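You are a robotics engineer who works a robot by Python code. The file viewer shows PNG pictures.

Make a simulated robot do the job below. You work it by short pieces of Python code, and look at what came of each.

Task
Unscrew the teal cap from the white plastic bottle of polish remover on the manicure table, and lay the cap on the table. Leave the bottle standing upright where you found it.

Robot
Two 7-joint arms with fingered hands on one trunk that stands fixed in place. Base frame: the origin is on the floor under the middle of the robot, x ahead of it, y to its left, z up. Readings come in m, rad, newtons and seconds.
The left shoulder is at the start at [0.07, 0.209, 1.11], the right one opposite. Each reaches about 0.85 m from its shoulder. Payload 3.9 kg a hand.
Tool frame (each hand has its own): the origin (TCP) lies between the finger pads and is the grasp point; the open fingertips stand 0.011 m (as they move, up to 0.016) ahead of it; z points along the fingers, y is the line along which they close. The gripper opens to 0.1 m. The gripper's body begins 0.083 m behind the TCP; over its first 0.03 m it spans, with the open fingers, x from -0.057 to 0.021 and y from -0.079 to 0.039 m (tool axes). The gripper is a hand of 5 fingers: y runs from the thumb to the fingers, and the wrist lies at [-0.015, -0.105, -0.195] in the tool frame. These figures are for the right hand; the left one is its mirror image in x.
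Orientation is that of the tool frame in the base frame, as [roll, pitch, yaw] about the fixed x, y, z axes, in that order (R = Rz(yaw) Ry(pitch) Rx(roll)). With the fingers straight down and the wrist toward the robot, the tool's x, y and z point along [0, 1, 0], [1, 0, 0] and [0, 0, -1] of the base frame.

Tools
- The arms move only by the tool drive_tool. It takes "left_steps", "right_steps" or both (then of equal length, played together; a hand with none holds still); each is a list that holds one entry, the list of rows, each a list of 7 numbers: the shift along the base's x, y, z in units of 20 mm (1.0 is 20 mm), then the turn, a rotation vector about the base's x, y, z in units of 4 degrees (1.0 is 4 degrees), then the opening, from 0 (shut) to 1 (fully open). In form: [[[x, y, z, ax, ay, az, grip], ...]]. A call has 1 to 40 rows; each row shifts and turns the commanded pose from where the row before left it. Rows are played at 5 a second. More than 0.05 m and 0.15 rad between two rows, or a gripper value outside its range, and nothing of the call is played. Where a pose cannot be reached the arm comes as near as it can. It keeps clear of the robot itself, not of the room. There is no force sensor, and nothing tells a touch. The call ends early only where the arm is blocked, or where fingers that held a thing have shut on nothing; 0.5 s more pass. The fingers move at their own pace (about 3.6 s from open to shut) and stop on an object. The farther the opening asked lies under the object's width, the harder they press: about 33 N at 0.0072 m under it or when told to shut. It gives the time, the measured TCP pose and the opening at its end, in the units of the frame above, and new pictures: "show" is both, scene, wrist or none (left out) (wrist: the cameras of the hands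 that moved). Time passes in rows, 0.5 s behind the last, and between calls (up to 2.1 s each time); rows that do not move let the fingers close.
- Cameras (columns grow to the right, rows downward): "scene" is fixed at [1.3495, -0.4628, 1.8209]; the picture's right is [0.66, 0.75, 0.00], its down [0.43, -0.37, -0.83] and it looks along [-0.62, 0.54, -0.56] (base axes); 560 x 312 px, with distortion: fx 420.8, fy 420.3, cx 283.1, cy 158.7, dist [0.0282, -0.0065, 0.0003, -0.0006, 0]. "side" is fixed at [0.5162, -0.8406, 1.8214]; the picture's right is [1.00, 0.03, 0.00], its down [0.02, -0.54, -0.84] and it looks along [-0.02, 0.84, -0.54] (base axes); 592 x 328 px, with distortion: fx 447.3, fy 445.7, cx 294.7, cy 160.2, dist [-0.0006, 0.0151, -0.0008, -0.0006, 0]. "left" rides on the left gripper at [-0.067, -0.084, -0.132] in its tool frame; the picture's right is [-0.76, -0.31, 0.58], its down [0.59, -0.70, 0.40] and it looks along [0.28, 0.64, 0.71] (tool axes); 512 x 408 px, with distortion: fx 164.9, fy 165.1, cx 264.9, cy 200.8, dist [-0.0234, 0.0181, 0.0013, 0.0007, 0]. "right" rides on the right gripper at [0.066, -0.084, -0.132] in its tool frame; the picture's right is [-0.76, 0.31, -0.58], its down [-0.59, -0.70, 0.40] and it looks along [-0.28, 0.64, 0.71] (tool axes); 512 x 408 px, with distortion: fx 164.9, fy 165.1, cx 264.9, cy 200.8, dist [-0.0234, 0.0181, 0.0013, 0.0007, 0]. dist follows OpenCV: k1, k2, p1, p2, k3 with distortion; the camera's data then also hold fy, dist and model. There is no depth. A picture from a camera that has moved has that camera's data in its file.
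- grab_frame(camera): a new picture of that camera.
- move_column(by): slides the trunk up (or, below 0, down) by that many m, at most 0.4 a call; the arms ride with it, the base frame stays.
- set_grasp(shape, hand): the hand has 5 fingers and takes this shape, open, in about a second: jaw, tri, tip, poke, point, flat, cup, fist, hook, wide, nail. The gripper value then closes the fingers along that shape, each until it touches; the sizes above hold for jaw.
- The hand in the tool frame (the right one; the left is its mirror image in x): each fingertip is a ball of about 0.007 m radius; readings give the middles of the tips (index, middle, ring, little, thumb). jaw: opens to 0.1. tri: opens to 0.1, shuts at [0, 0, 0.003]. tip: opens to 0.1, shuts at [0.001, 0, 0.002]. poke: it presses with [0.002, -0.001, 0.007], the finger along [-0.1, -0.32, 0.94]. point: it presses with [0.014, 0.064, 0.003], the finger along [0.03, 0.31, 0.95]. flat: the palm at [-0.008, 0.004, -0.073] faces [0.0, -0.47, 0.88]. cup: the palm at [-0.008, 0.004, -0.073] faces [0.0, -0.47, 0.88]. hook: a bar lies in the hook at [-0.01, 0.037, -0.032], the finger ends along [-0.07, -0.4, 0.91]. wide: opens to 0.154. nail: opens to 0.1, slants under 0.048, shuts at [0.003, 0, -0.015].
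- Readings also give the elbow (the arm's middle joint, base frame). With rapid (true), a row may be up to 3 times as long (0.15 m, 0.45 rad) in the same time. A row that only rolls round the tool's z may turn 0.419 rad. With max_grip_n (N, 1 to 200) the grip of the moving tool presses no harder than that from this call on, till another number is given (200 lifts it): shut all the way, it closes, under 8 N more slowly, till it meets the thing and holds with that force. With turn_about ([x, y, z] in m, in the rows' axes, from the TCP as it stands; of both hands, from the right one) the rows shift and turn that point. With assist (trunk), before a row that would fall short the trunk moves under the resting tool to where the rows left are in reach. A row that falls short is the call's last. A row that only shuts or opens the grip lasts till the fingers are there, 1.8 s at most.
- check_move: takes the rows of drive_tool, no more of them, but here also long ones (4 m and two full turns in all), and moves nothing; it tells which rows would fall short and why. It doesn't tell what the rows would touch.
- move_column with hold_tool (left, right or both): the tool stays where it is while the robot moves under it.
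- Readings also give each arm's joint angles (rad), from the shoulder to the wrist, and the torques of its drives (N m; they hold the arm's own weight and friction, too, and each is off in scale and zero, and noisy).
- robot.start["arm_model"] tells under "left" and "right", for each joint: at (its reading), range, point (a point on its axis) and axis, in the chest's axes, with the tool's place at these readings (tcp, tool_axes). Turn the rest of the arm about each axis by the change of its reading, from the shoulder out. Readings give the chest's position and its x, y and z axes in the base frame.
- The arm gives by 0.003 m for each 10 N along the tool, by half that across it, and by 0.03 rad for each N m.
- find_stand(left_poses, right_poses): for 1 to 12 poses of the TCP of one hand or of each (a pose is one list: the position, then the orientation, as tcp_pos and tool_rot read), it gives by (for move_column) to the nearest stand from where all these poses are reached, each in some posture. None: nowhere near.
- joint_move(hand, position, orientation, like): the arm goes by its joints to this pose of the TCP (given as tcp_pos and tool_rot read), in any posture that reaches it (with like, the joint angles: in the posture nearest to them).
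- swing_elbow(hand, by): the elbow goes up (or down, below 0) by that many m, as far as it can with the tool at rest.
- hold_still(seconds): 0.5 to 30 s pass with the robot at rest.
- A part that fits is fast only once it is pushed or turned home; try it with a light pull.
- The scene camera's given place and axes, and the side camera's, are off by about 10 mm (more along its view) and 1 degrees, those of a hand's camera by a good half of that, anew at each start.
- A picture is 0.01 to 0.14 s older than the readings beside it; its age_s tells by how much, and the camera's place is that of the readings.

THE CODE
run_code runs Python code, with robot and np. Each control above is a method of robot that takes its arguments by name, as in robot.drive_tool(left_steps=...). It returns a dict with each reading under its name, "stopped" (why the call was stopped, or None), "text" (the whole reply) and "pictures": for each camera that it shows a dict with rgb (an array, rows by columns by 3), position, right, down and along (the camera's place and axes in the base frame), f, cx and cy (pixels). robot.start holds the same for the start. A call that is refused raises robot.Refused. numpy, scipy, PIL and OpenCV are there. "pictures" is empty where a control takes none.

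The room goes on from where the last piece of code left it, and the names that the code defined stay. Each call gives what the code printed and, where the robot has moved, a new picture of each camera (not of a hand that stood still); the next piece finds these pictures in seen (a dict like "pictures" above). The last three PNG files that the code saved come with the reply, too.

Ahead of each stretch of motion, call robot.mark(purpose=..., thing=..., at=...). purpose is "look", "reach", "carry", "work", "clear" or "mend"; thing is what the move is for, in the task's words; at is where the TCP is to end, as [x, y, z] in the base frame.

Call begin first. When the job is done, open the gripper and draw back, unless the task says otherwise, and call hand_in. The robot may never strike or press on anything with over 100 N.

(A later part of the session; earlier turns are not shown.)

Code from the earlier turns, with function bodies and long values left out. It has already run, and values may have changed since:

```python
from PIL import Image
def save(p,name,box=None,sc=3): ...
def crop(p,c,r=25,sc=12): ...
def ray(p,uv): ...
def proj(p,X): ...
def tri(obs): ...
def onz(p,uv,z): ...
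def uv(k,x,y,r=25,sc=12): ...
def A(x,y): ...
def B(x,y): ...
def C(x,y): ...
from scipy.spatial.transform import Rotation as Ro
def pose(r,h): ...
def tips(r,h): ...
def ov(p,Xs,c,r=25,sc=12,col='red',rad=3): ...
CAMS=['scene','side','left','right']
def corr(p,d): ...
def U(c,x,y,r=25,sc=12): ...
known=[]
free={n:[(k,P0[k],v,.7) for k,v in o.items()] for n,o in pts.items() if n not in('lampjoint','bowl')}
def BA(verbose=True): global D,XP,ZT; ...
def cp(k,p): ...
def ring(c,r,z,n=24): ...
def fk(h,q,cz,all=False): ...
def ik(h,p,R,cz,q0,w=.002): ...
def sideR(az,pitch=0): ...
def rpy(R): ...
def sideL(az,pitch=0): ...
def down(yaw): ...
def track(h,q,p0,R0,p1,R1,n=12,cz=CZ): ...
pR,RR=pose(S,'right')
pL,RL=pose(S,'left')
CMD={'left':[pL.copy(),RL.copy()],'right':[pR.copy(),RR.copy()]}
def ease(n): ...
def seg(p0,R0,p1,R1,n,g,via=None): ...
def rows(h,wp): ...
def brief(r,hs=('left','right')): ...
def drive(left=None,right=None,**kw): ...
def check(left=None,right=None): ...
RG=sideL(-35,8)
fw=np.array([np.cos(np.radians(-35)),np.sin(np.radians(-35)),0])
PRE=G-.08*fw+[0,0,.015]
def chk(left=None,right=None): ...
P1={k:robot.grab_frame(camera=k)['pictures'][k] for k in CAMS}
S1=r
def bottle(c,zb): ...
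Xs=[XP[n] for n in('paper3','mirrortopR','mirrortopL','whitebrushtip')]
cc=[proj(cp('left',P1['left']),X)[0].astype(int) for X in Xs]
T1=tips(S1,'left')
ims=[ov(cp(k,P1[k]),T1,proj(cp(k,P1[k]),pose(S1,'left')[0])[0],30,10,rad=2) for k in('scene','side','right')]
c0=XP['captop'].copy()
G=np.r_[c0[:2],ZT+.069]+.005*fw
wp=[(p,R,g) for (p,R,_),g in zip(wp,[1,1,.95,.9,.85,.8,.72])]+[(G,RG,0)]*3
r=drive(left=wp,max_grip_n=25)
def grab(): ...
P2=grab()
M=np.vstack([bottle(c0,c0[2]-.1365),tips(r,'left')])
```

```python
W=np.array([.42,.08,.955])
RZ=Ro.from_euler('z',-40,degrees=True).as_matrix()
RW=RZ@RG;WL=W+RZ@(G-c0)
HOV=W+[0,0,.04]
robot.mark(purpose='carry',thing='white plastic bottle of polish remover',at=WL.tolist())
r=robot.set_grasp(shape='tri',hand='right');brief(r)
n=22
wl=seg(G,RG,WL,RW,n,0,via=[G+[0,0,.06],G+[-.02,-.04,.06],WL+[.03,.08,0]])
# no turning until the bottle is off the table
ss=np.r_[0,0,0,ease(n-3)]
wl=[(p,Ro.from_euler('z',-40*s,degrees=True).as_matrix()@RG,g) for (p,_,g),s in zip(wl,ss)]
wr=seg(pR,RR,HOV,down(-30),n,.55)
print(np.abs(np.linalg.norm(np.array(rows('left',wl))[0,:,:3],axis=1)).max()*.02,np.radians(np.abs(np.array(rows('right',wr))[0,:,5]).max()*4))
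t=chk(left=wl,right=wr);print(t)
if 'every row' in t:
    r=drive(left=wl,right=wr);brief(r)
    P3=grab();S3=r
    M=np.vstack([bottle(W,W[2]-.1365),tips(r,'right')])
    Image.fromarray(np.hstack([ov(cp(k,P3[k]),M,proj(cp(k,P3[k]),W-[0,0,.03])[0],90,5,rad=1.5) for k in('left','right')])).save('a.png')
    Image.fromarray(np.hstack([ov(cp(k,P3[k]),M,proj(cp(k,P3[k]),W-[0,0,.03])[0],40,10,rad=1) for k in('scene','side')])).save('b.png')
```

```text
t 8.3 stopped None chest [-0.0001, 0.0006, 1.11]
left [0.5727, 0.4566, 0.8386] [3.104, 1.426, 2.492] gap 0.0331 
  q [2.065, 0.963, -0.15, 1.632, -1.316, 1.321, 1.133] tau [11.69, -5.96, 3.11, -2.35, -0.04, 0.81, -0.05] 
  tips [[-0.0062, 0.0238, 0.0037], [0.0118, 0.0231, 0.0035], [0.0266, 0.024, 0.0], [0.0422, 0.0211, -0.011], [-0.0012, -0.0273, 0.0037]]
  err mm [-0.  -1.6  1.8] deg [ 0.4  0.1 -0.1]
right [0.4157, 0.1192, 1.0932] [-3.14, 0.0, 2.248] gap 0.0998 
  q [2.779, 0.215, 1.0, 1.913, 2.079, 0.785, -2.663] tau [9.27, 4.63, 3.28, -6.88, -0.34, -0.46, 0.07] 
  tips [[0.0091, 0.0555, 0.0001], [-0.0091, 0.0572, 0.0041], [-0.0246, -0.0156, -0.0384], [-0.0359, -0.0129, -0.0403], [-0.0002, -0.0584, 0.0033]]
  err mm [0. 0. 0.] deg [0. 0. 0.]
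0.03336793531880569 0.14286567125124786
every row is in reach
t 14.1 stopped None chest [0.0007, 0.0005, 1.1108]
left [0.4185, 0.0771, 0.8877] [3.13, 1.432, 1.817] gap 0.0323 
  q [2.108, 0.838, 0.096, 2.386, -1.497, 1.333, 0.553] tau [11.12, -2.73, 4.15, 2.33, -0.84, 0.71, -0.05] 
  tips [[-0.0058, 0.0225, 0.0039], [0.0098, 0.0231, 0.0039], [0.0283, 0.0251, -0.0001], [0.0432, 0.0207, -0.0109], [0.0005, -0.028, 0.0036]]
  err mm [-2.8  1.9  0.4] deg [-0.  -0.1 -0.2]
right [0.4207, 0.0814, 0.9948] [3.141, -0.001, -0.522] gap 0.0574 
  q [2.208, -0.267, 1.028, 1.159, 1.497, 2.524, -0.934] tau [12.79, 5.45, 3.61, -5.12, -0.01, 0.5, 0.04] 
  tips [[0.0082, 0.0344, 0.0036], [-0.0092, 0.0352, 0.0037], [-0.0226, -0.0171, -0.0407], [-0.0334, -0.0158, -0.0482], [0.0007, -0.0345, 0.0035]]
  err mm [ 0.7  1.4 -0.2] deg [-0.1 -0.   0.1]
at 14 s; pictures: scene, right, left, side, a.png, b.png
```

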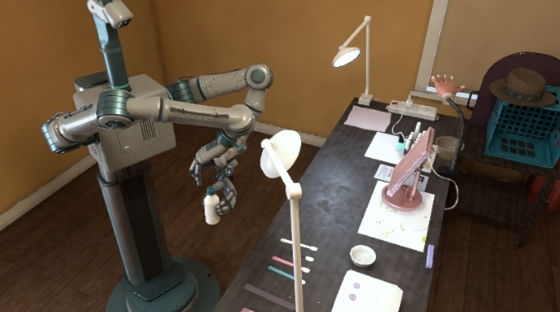

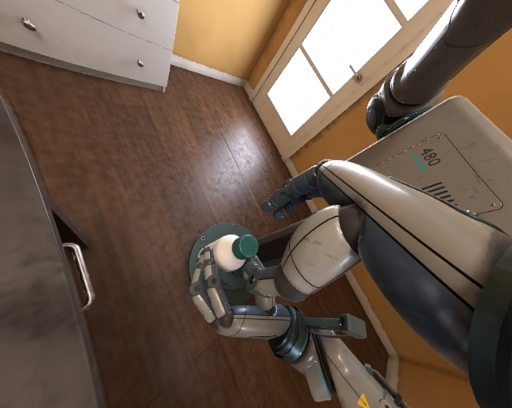

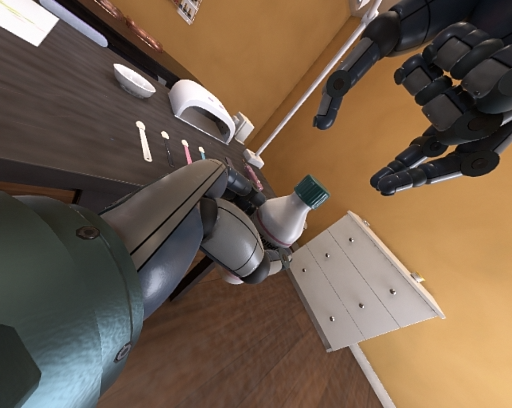

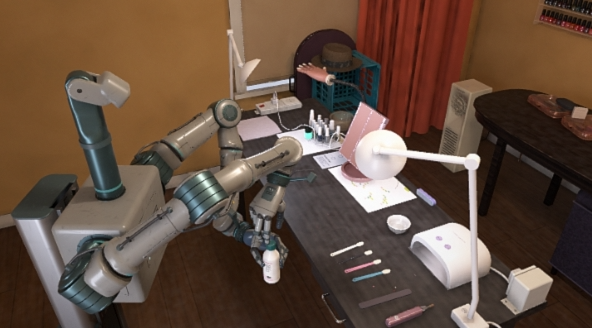

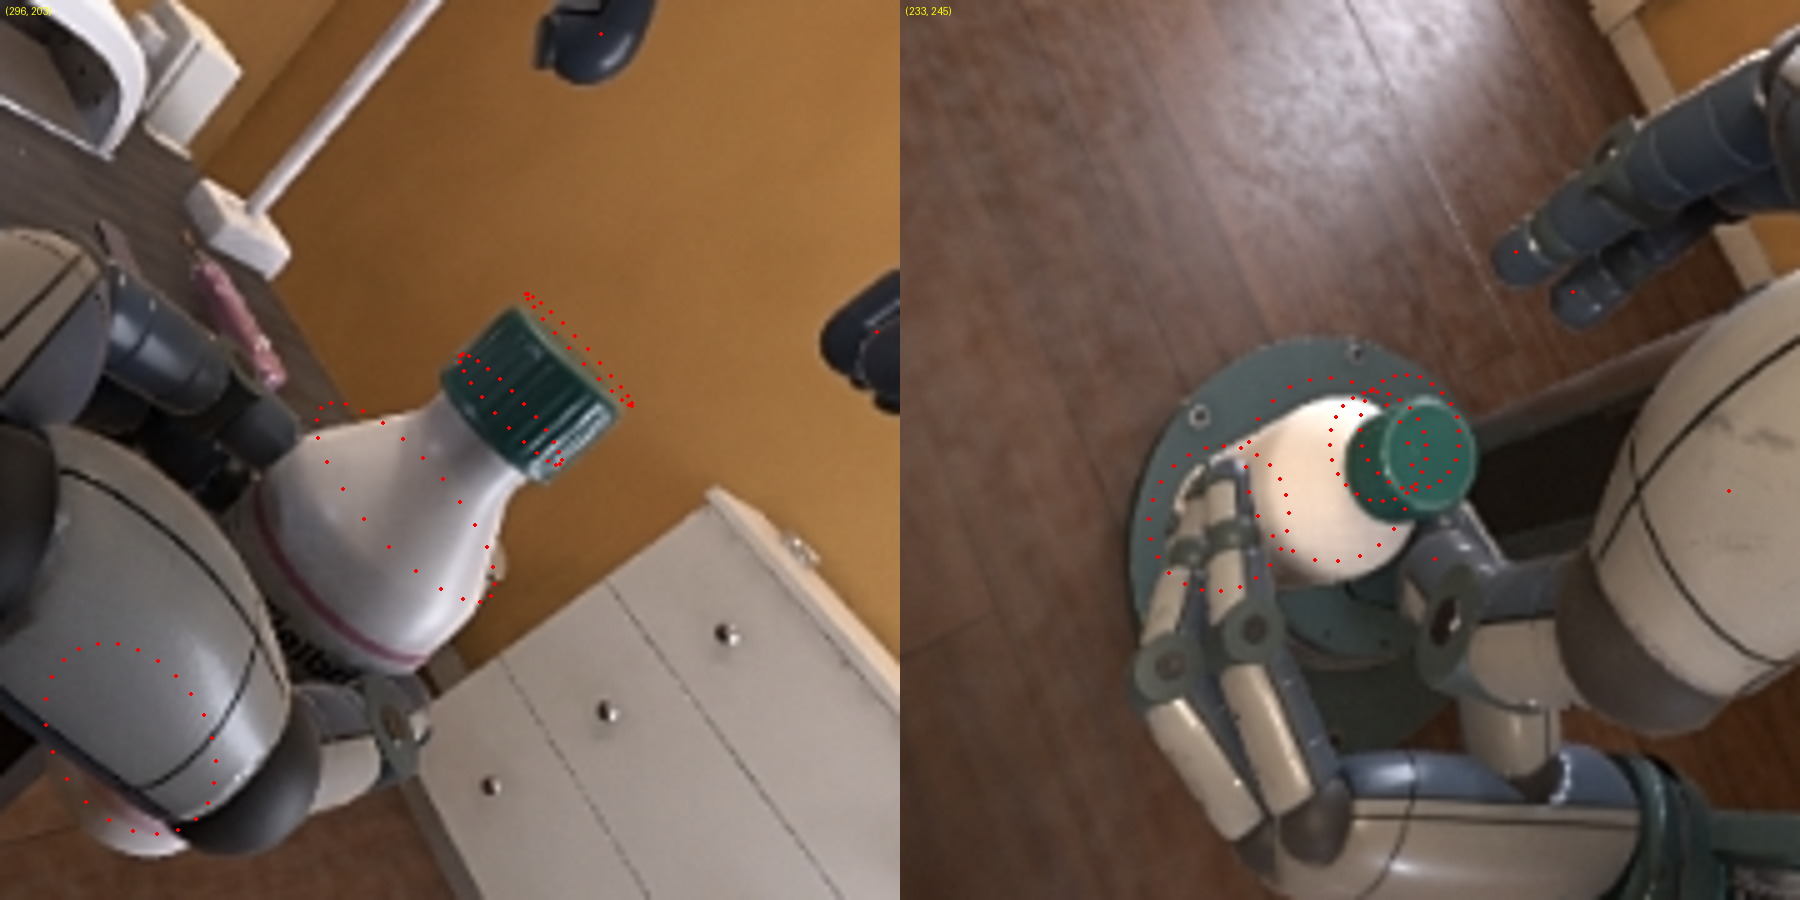

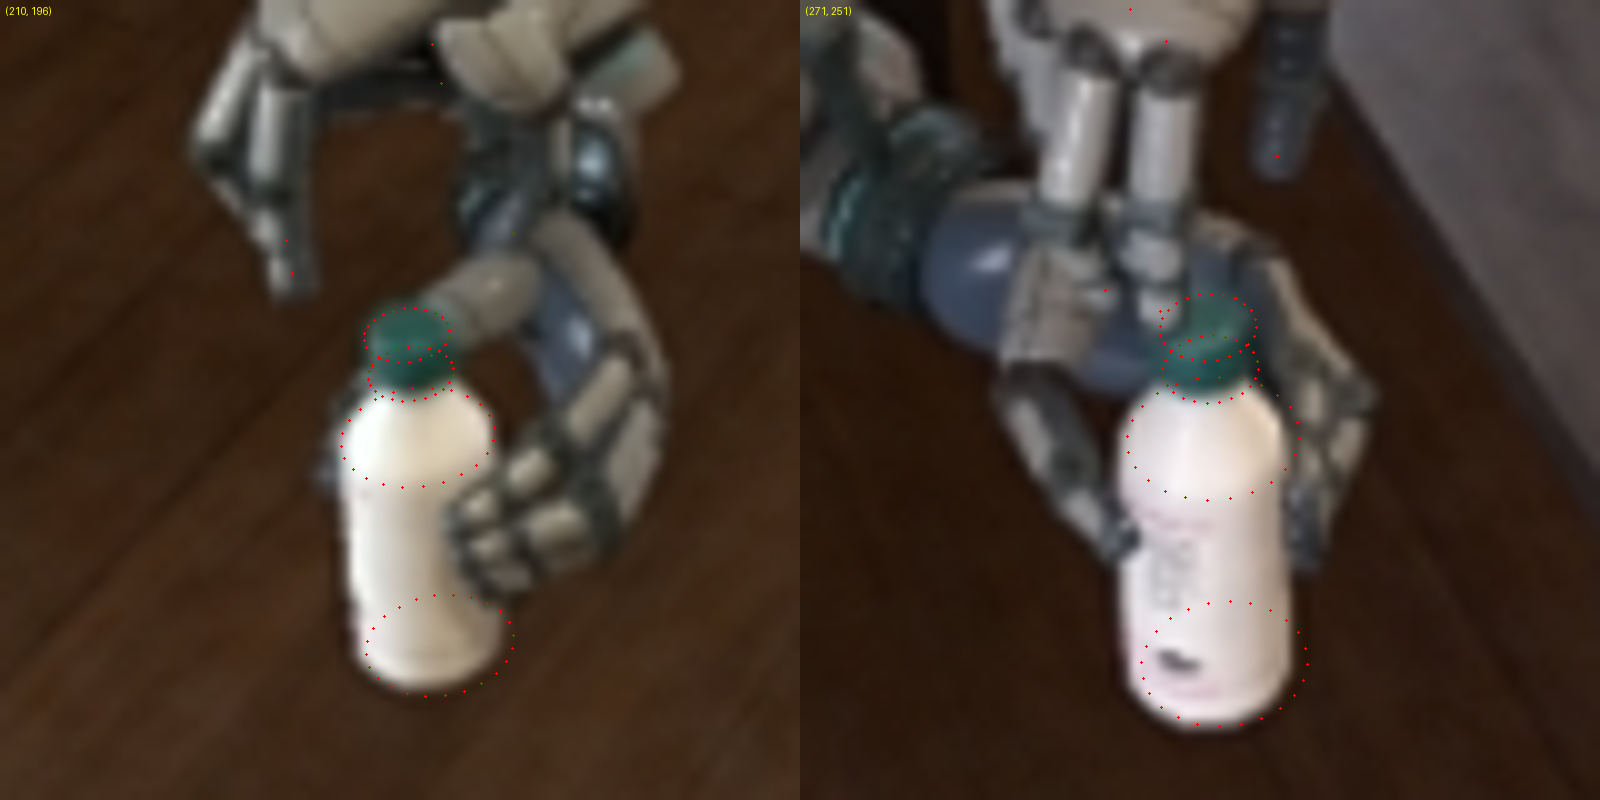

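```python
T=tips(S3,'left')
a=[ov(cp('right',P3['right']),T,(228,262),45,10),ov(cp('left',P3['left']),T,(280,225),45,10)]
Image.fromarray(np.hstack(a)).save('a.png')
a=[ov(cp(k,P3[k]),T,proj(cp(k,P3[k]),W-[0,0,.07])[0],25,16) for k in('scene','side')]
Image.fromarray(np.hstack(a)).save('b.png')
a=[ov(cp('right',P3['right']),T,(243,247),20,20),ov(cp('left',P3['left']),T,(311,193),20,20)]
Image.fromarray(np.hstack(a)).save('c.png')
print(S3['text'])
```

```text
t: 14.1
left_tcp_pos: [0.4185, 0.0771, 0.8877]
left_tool_rot: [3.13, 1.432, 1.817]
left_finger_gap: 0.0323
left_shape: jaw
left_fingertips: [[-0.0058, 0.0225, 0.0039], [0.0098, 0.0231, 0.0039], [0.0283, 0.0251, -0.0001], [0.0432, 0.0207, -0.0109], [0.0005, -0.028, 0.0036]]
left_joint angles: [2.108, 0.838, 0.096, 2.386, -1.497, 1.333, 0.553]
left_joint torques: [11.12, -2.73, 4.15, 2.33, -0.84, 0.71, -0.05]
left_elbow: [0.2524, 0.4195, 1.186]
right_tcp_pos: [0.4207, 0.0814, 0.9948]
right_tool_rot: [3.141, -0.001, -0.522]
right_finger_gap: 0.0574
right_shape: tri
right_fingertips: [[0.0082, 0.0344, 0.0036], [-0.0092, 0.0352, 0.0037], [-0.0226, -0.0171, -0.0407], [-0.0334, -0.0158, -0.0482], [0.0007, -0.0345, 0.0035]]
right_joint angles: [2.208, -0.267, 1.028, 1.159, 1.497, 2.524, -0.934]
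right_joint torques: [12.79, 5.45, 3.61, -5.12, -0.01, 0.5, 0.04]
right_elbow: [0.2956, -0.1072, 1.2602]
left joints allow a turn about the tool's z of: [2.094, -3.316]
right joints allow a turn about the tool's z of: [2.967, -3.142]
trunk travel left (down, up): [-0.752, 0.088]
chest position: [0.0007, 0.0005, 1.1108]
chest axes: [[1.0, 0.0, -0.0001], [0.0, 1.0, 0.0], [0.0001, 0.0, 1.0]]
at 14 s; pictures: a.png, b.png, c.png
```

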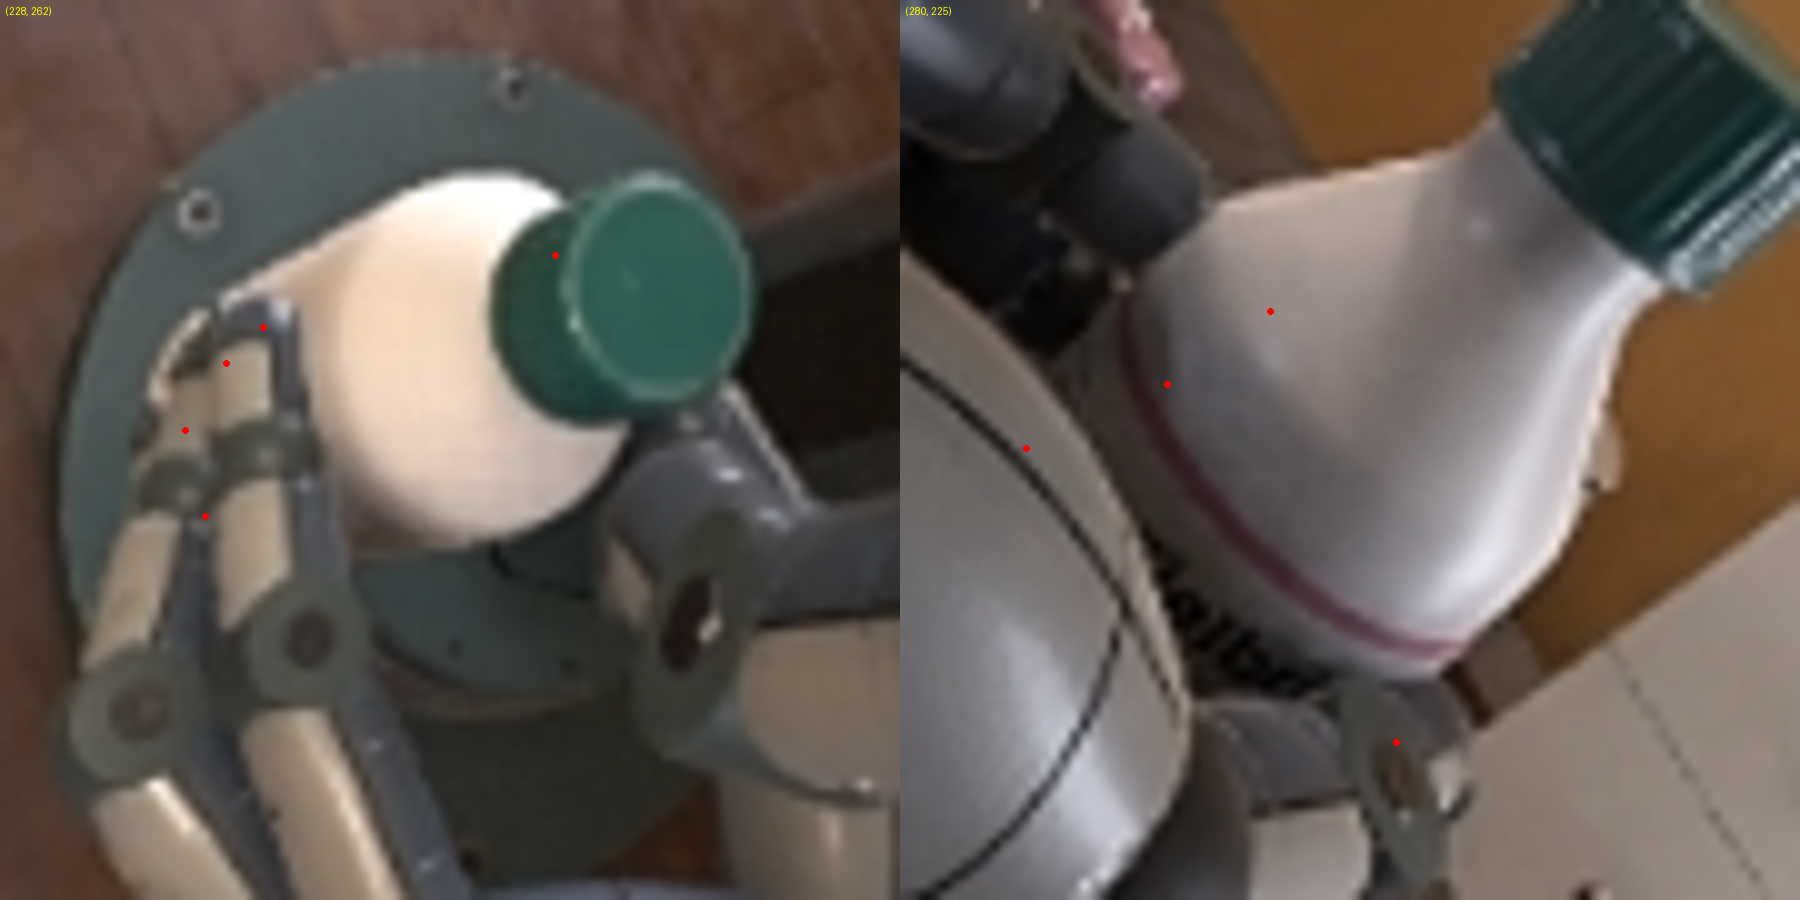

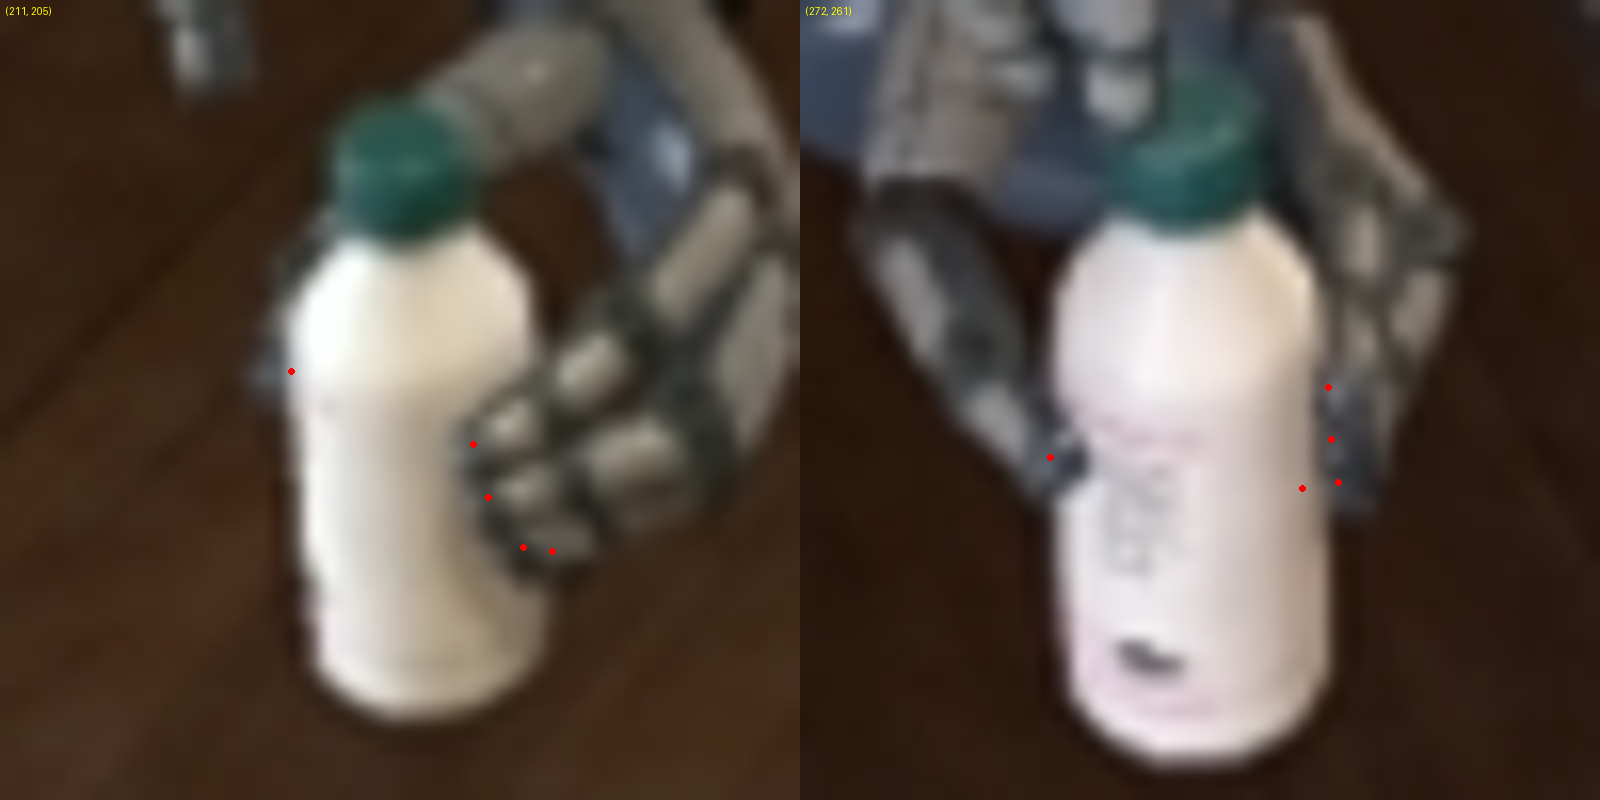

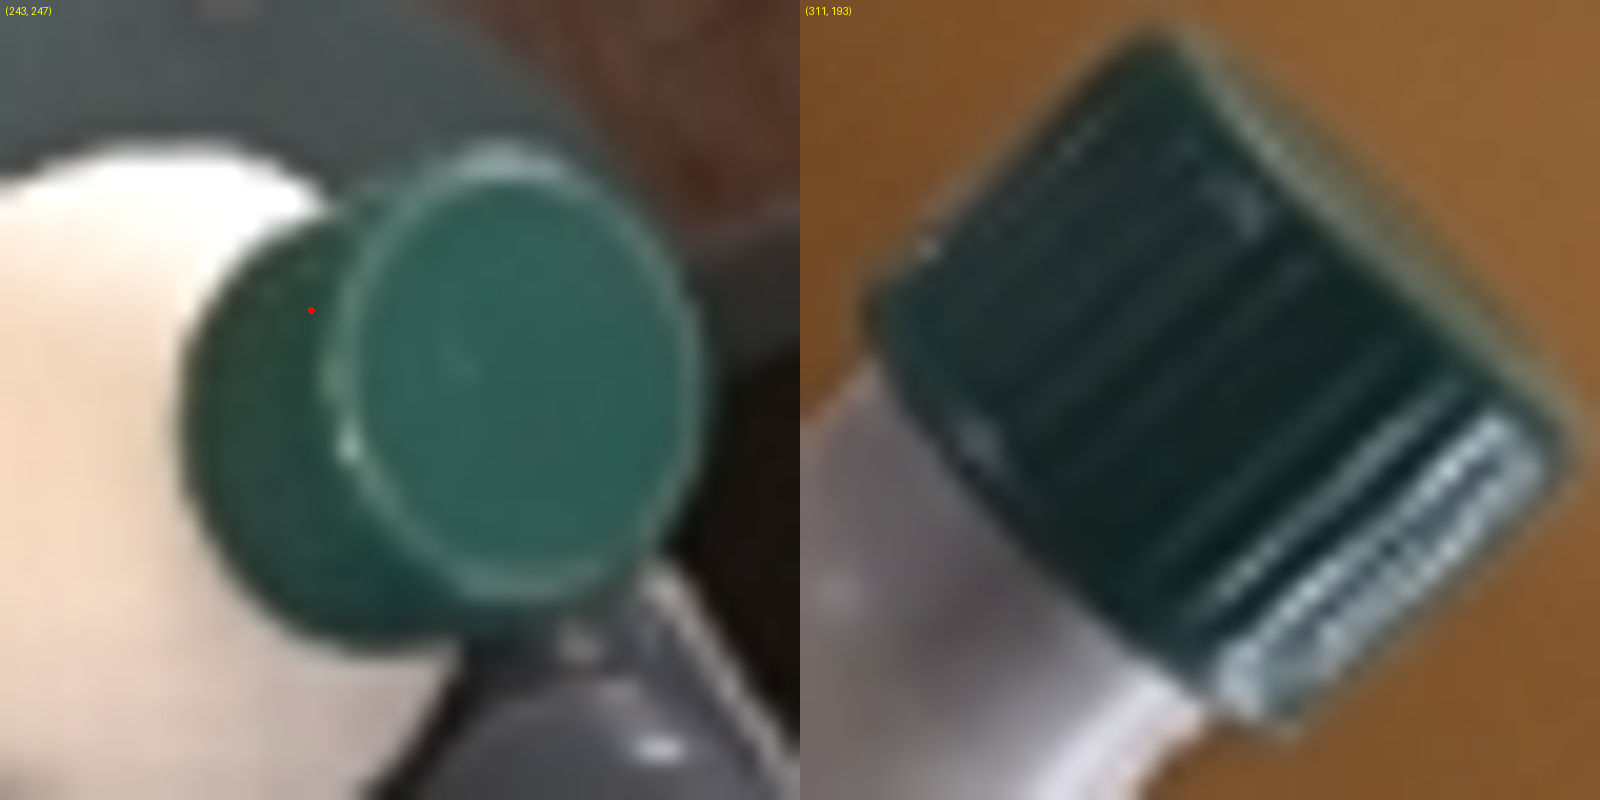

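```python
TR3=tips(S3,'right')
known.append(('left',P3['left'],TR3[4],U((296,203),590,45,90,5),1.2))
known.append(('right',P3['right'],TR3[0],U((233,245),622,258,90,5),.7))
known.append(('right',P3['right'],TR3[1],U((233,245),679,301,90,5),.7))
b0=W-[0,0,.1345]
free['cap3']=[('right',P3['right'],U((243,247),515,375,20,20),.4),('left',P3['left'],U((311,193),570,235,20,20),.4),('scene',P3['scene'],U((211,205),400,140,25,16),.7)]
free['capb3']=[('right',P3['right'],U((243,247),368,438,20,20),1),('left',P3['left'],U((311,193),272,520,20,20),1)]
free['base3']=[(k,P3[k],proj(cp(k,P3[k]),b0)[0]+d,s) for k,d,s in(('scene',[-.9,-.5],.7),('side',[-1.6,.3],.7),('left',[0,3.5],2))]
BA()
ax=XP['cap3']-XP['base3'];print(ax,np.linalg.norm(ax),np.degrees(ax[:2]/ax[2]))
def bottle2(top,ax):
    ax=ax/np.linalg.norm(ax);Rb=Ro.from_rotvec(np.cross([0,0,1],ax)).as_matrix()
    return top+bottle([0,0],-.1365)@Rb.T
M=np.vstack([bottle2(XP['cap3'],ax),TR3])
Image.fromarray(np.hstack([ov(cp(k,P3[k]),M,proj(cp(k,P3[k]),W-[0,0,.01])[0],100,5,rad=1.5) for k in('left','right')])).save('a.png')
Image.fromarray(np.hstack([ov(cp(k,P3[k]),M,proj(cp(k,P3[k]),W-[0,0,.03])[0],40,10,rad=1) for k in('scene','side')])).save('b.png')
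```

```text
known right [-1.1 -0. ]
papercorner [0.7454 0.4489 0.7685] [('sc', 0.2, -0.1), ('si', -0.1, 0.0), ('le', 0.2, 0.5), ('ri', 0.6, 0.2)]
papercorner2 [0.9416 0.5447 0.7683] [('sc', 0.2, -0.4), ('si', 0.0, -0.0), ('le', 0.1, 0.3), ('ri', 0.4, 0.5)]
whitebrushtip [0.5994 0.2268 0.7705] [('sc', -0.3, -0.3), ('si', -0.1, 0.2), ('le', -0.0, -0.0), ('ri', 0.3, 0.0), ('le', -0.5, -0.0)]
pinktip [0.6408 0.1548 0.7701] [('sc', -0.0, -0.2), ('si', -0.1, 0.1), ('le', 0.0, 0.1), ('ri', 0.4, -0.0)]
bluetip [0.6623 0.1198 0.77  ] [('sc', 0.0, -0.0), ('si', -0.1, -0.1), ('le', -0.1, -0.1), ('ri', -0.0, 0.0)]
paper3 [0.4616 0.8315 0.7683] [('sc', 0.0, 0.4), ('si', -0.1, 0.1), ('le', 0.1, -0.3), ('ri', 0.1, -0.1), ('le', -0.3, -1.0)]
lampelbow [ 0.8821 -0.0018  1.2842] [('sc', -0.0, 0.0), ('si', -0.0, -0.0)]
mirrortopR [0.8228 0.6659 1.0442] [('sc', -0.3, -0.4), ('si', 0.6, -0.6), ('le', 0.2, 0.3), ('ri', -0.0, 0.3)]
mirrortopL [0.734 0.807 1.049] [('sc', 0.1, -0.1), ('si', -0.0, 0.2), ('ri', 0.0, 0.0)]
captop [0.5682 0.4609 0.9051] [('sc', -0.2, -0.2), ('si', -0.4, -0.2), ('le', -0.1, 0.3), ('ri', 0.9, 0.1), ('le', -0.0, 0.1)]
cap3 [0.4154 0.0839 0.9536] [('ri', 0.0, -0.0), ('le', -0.0, -0.0), ('sc', -0.1, 0.1)]
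capb3 [0.4149 0.0836 0.9355] [('ri', 0.4, -0.5), ('le', -0.5, -0.2)]
base3 [0.4151 0.0798 0.8204] [('sc', -0.0, 0.0), ('si', 0.0, -0.0), ('le', 0.0, 0.1)]
zt 0.7682931868055038 0.0014799442674915736 cap sd [0.0014 0.0007 0.0008]
scene [ 0.0017 -0.0008  0.0211 -0.0147  0.0206 -0.0058]
side [-0.0014  0.     -0.0025 -0.0027 -0.0008  0.0097]
left [-0.0077  0.001  -0.0077 -0.0123 -0.0033  0.0094]
right [-0.0013 -0.0039  0.0017 -0.0096  0.0118  0.0024]
[0.0003 0.0041 0.1332] 0.13328668902856491 [0.1276 1.7613]
at 14 s; pictures: a.png, b.png
```

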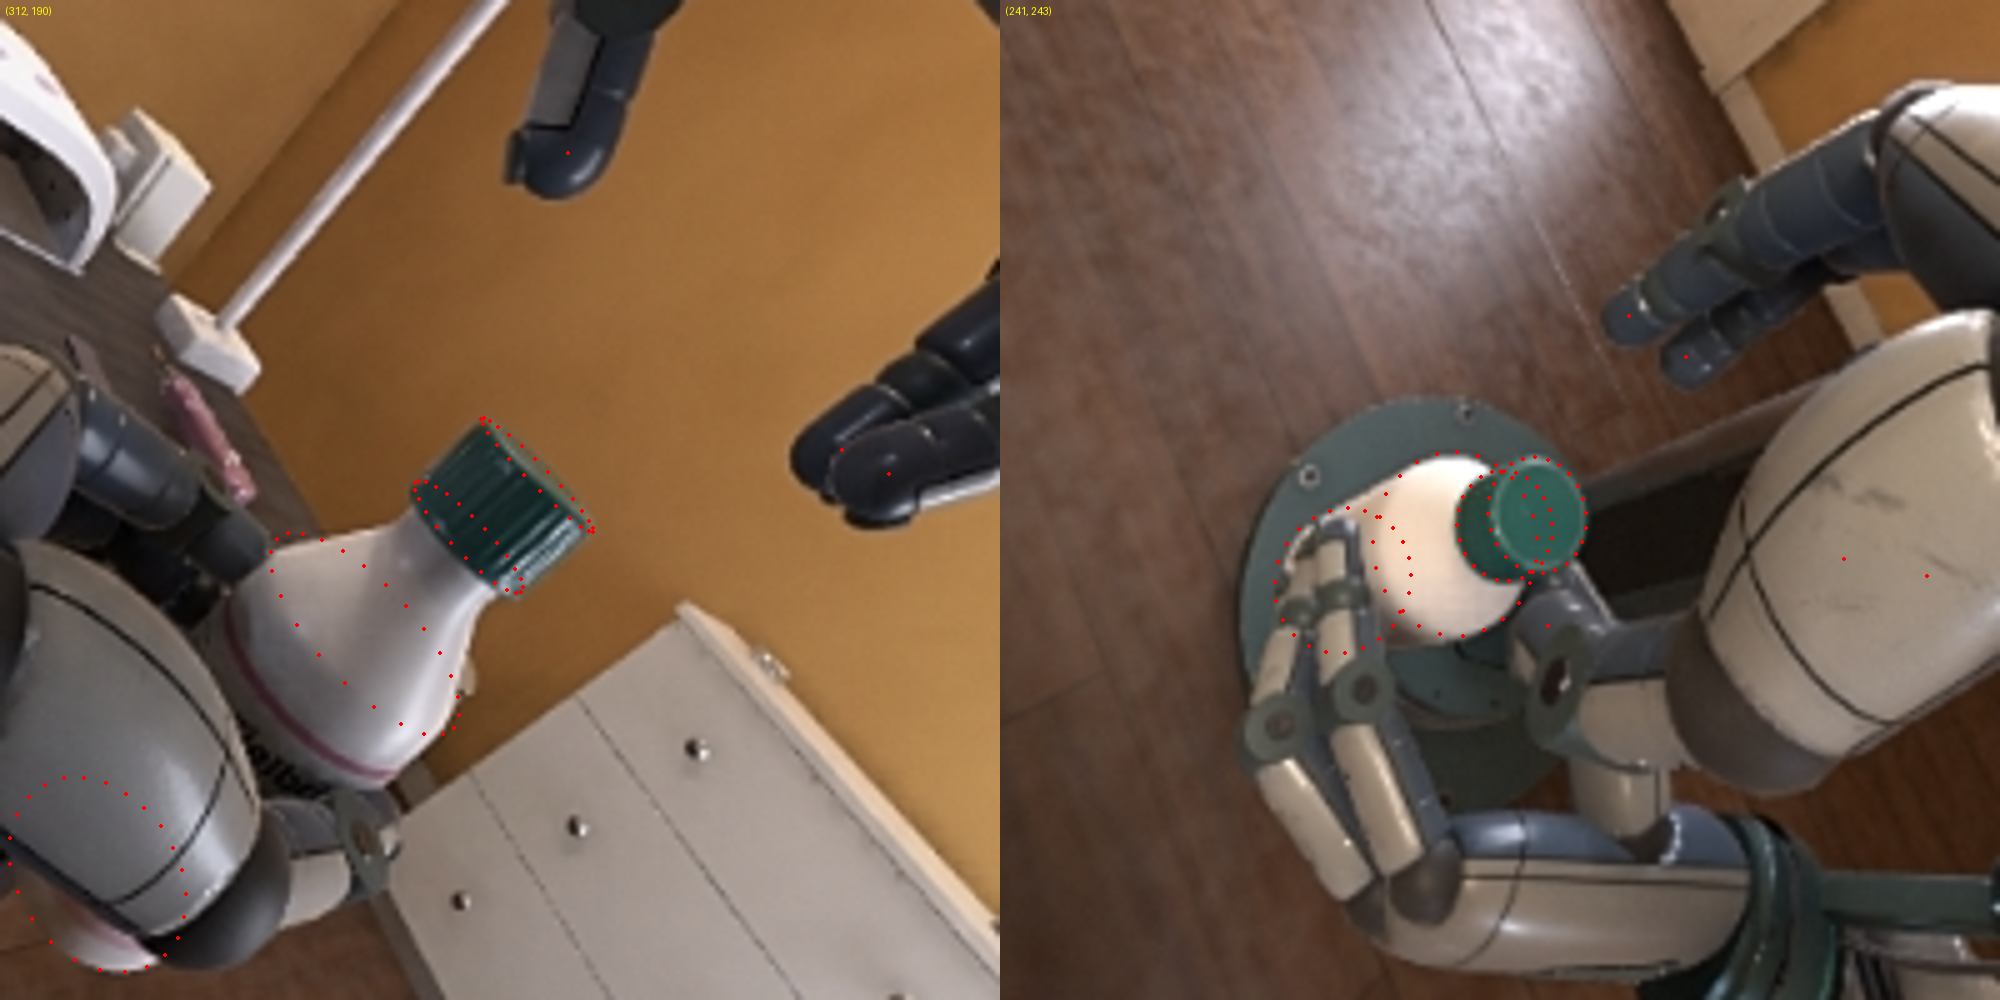

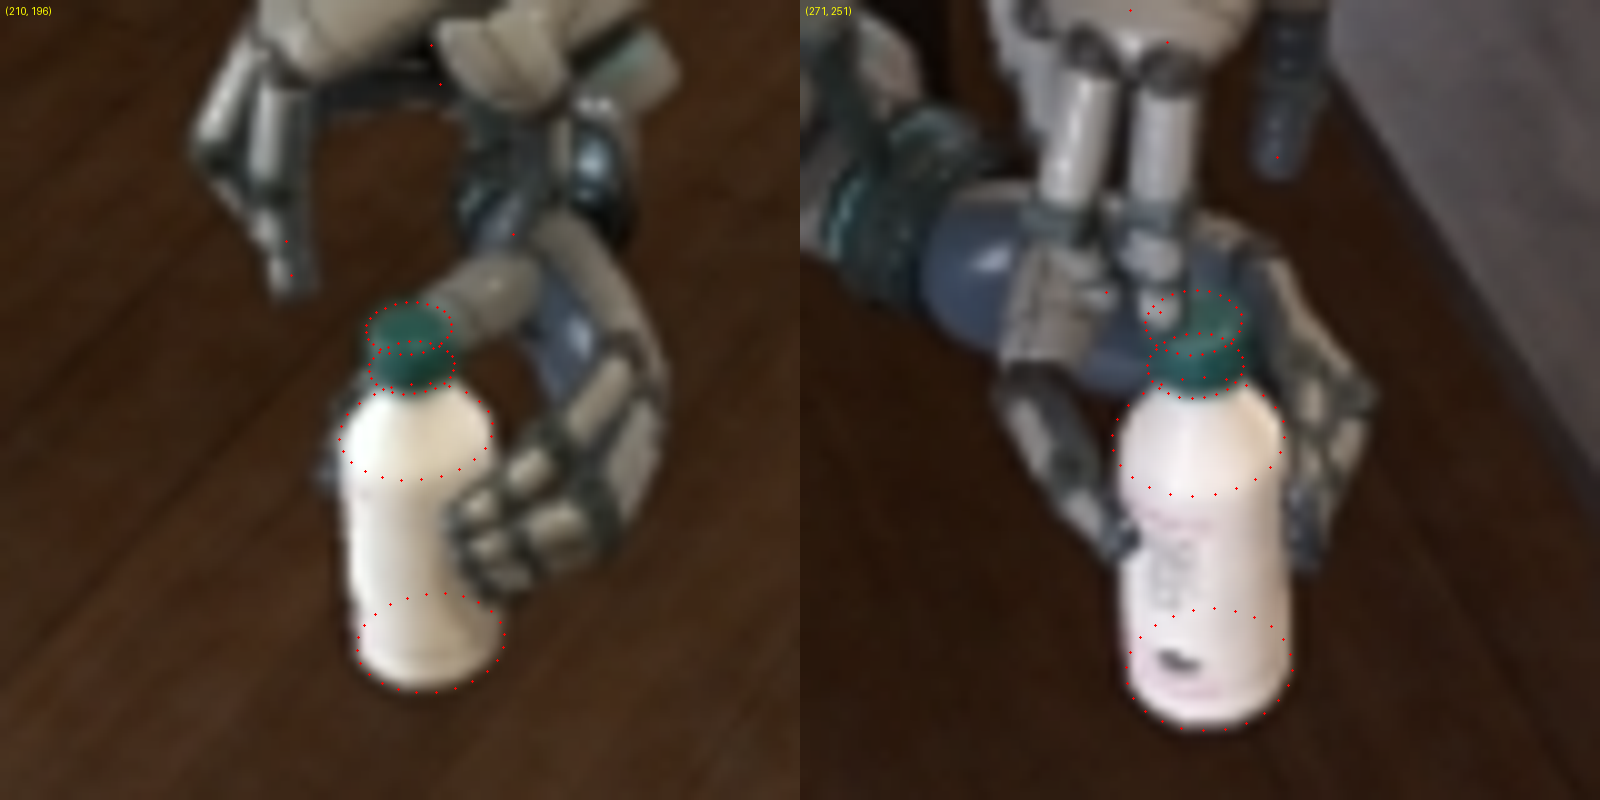

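```python
AX=np.array([.003,.026,1]);AX/=np.linalg.norm(AX)
RT=Ro.from_rotvec(np.cross([0,0,1],AX)).as_matrix()
CT=XP['cap3'].copy()
def capPose(yaw,up=0):
    R=RT@down(yaw);return CT+AX*(up-.0055)-R@np.array([0,.001,0]),R
p,R=capPose(-30)
robot.mark(purpose='reach',thing='teal cap',at=p.tolist())
wr=seg(*CMD['right'],p,R,5,.44,via=[p+[0,0,.02]])+[(p,R,0)]*2
t=chk(right=wr+[(*capPose(y),0) for y in(15,60,105,150)]);print(t)
def look(r,c=None,name='a.png'):
    P=grab();c=CT if c is None else c
    M=np.vstack([bottle2(CT,AX)[:48:3],tips(r,'right')[[0,1,4]]])
    Image.fromarray(np.hstack([ov(cp(k,P[k]),M,proj(cp(k,P[k]),c-[0,0,.02])[0],70,6,rad=1.5) for k in('left','right')])).save(name)
    return P
if 'every row' in t:
    r=drive(right=wr,max_grip_n=30);brief(r);P4=look(r);S4=r
```

```text
every row is in reach
t 17.3 stopped None chest [0.0007, 0.0005, 1.1108]
left [0.4198, 0.077, 0.888] [-3.141, 1.432, 1.831] gap 0.0315 
  q [2.11, 0.84, 0.093, 2.386, -1.499, 1.333, 0.555] tau [9.78, -2.71, 4.76, 2.93, -0.84, 0.53, -0.2] 
  tips [[-0.0058, 0.0225, 0.0039], [0.0118, 0.0243, 0.0043], [0.0283, 0.0251, -0.0001], [0.0417, 0.0232, -0.0106], [0.0005, -0.028, 0.0036]]
  err mm [-1.5  1.8  0.7] deg [-0.  -0.  -0.1]
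right [0.413, 0.0857, 0.9468] [3.119, -0.014, -0.523] gap 0.014 
  q [2.096, -0.288, 1.04, 1.178, 1.487, 2.431, -0.794] tau [13.31, 4.74, 4.69, -4.89, -0.12, 0.34, 0.02] 
  tips [[0.0118, 0.0171, 0.0035], [-0.0108, 0.0113, 0.0032], [-0.0231, -0.0191, -0.0498], [-0.0318, -0.0181, -0.0586], [0.0004, -0.0171, 0.002]]
  err mm [-2.9  1.  -1.3] deg [-0.  -0.2  0. ]
at 17 s; pictures: scene, right, side, a.png
```

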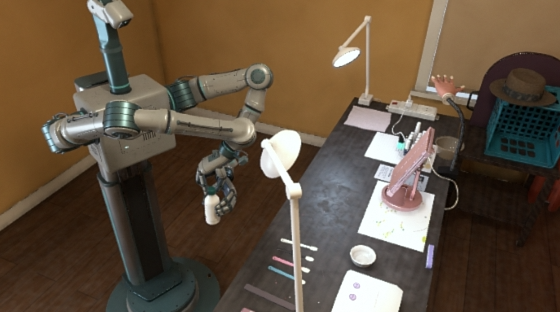

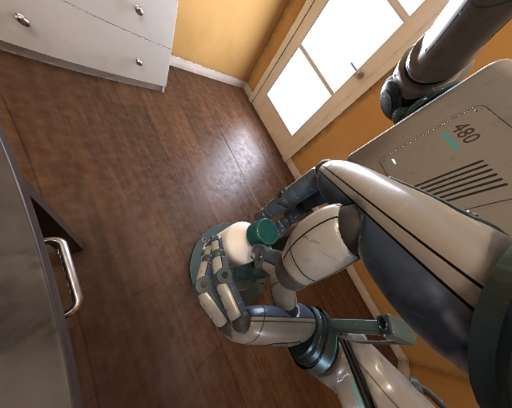

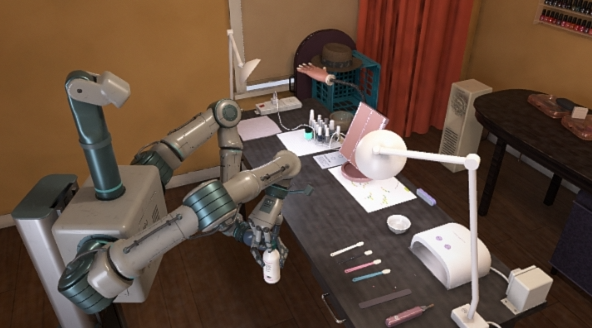

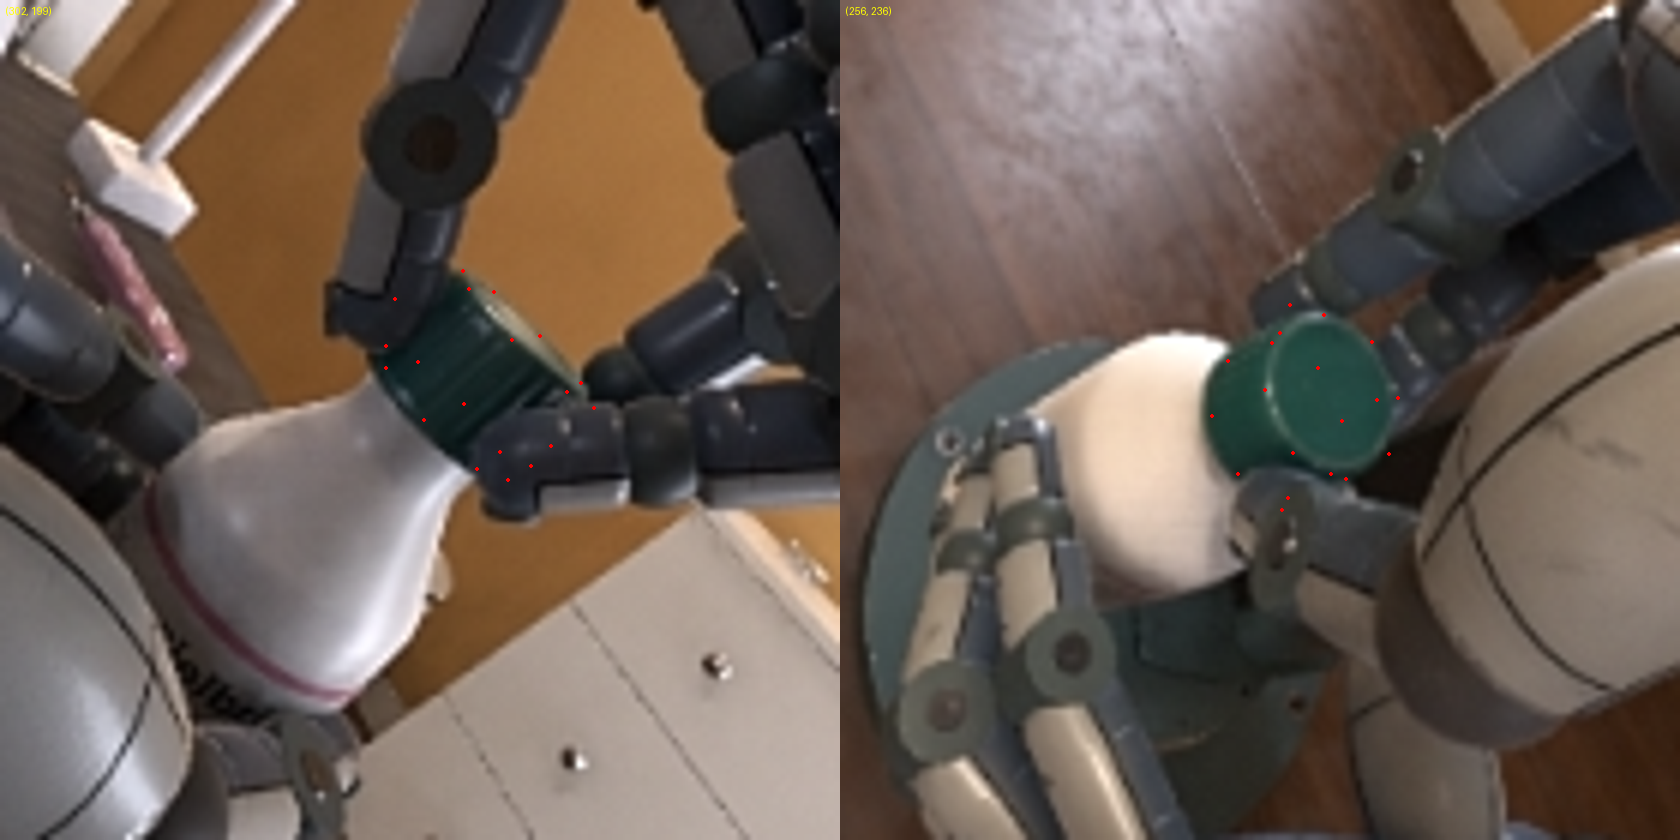

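```python
def capPose(yaw,up=0,off=(0,.001)):
    R=RT@down(yaw);return CT+AX*(up-.0055)-R@np.array([off[0],off[1],0]),R
robot.mark(purpose='work',thing='teal cap',at=capPose(15)[0].tolist())
wr=[(*capPose(-30+45*s,.0004*s,(.0025*s,.001)),0) for s in ease(7)]
r=drive(right=wr);brief(r);P5=look(r);S5=r
def lab(Ps,name='b.png'):
    Image.fromarray(np.vstack([np.hstack([crop(P['side'],(272,261),25,10) for P in Ps]),np.hstack([crop(P['left'],(292,215),50,5) for P in Ps])])).save(name)
lab([P3,P4,P5])
```

```text
t 19.2 stopped None chest [0.0007, 0.0003, 1.1108]
left [0.4202, 0.0773, 0.8877] [-3.107, 1.43, 1.874] gap 0.032 
  q [2.108, 0.838, 0.096, 2.388, -1.485, 1.335, 0.552] tau [10.58, -3.59, 4.08, 3.74, -1.59, 0.06, -0.24] 
  tips [[-0.0045, 0.0243, 0.0035], [0.0126, 0.0229, 0.0042], [0.0269, 0.0244, -0.0002], [0.0417, 0.0232, -0.0106], [-0.0025, -0.0276, 0.0031]]
  err mm [-1.1  2.1  0.4] deg [-0.   0.3  0.4]
right [0.4118, 0.0835, 0.9469] [3.116, 0.008, 0.257] gap 0.0115 
  q [2.234, -0.237, 1.11, 1.501, 1.33, 2.161, -1.154] tau [12.51, 7.06, 4.17, -4.92, -1.17, -0.44, -0.01] 
  tips [[0.0071, 0.0217, 0.0049], [-0.01, 0.0028, -0.0009], [-0.0226, -0.02, -0.0548], [-0.0321, -0.0175, -0.0627], [0.008, -0.0128, 0.0008]]
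  err mm [-0.9 -0.6 -1.6] deg [-0.  -0.1 -0.3]
at 19 s; pictures: scene, right, side, a.png, b.png
```

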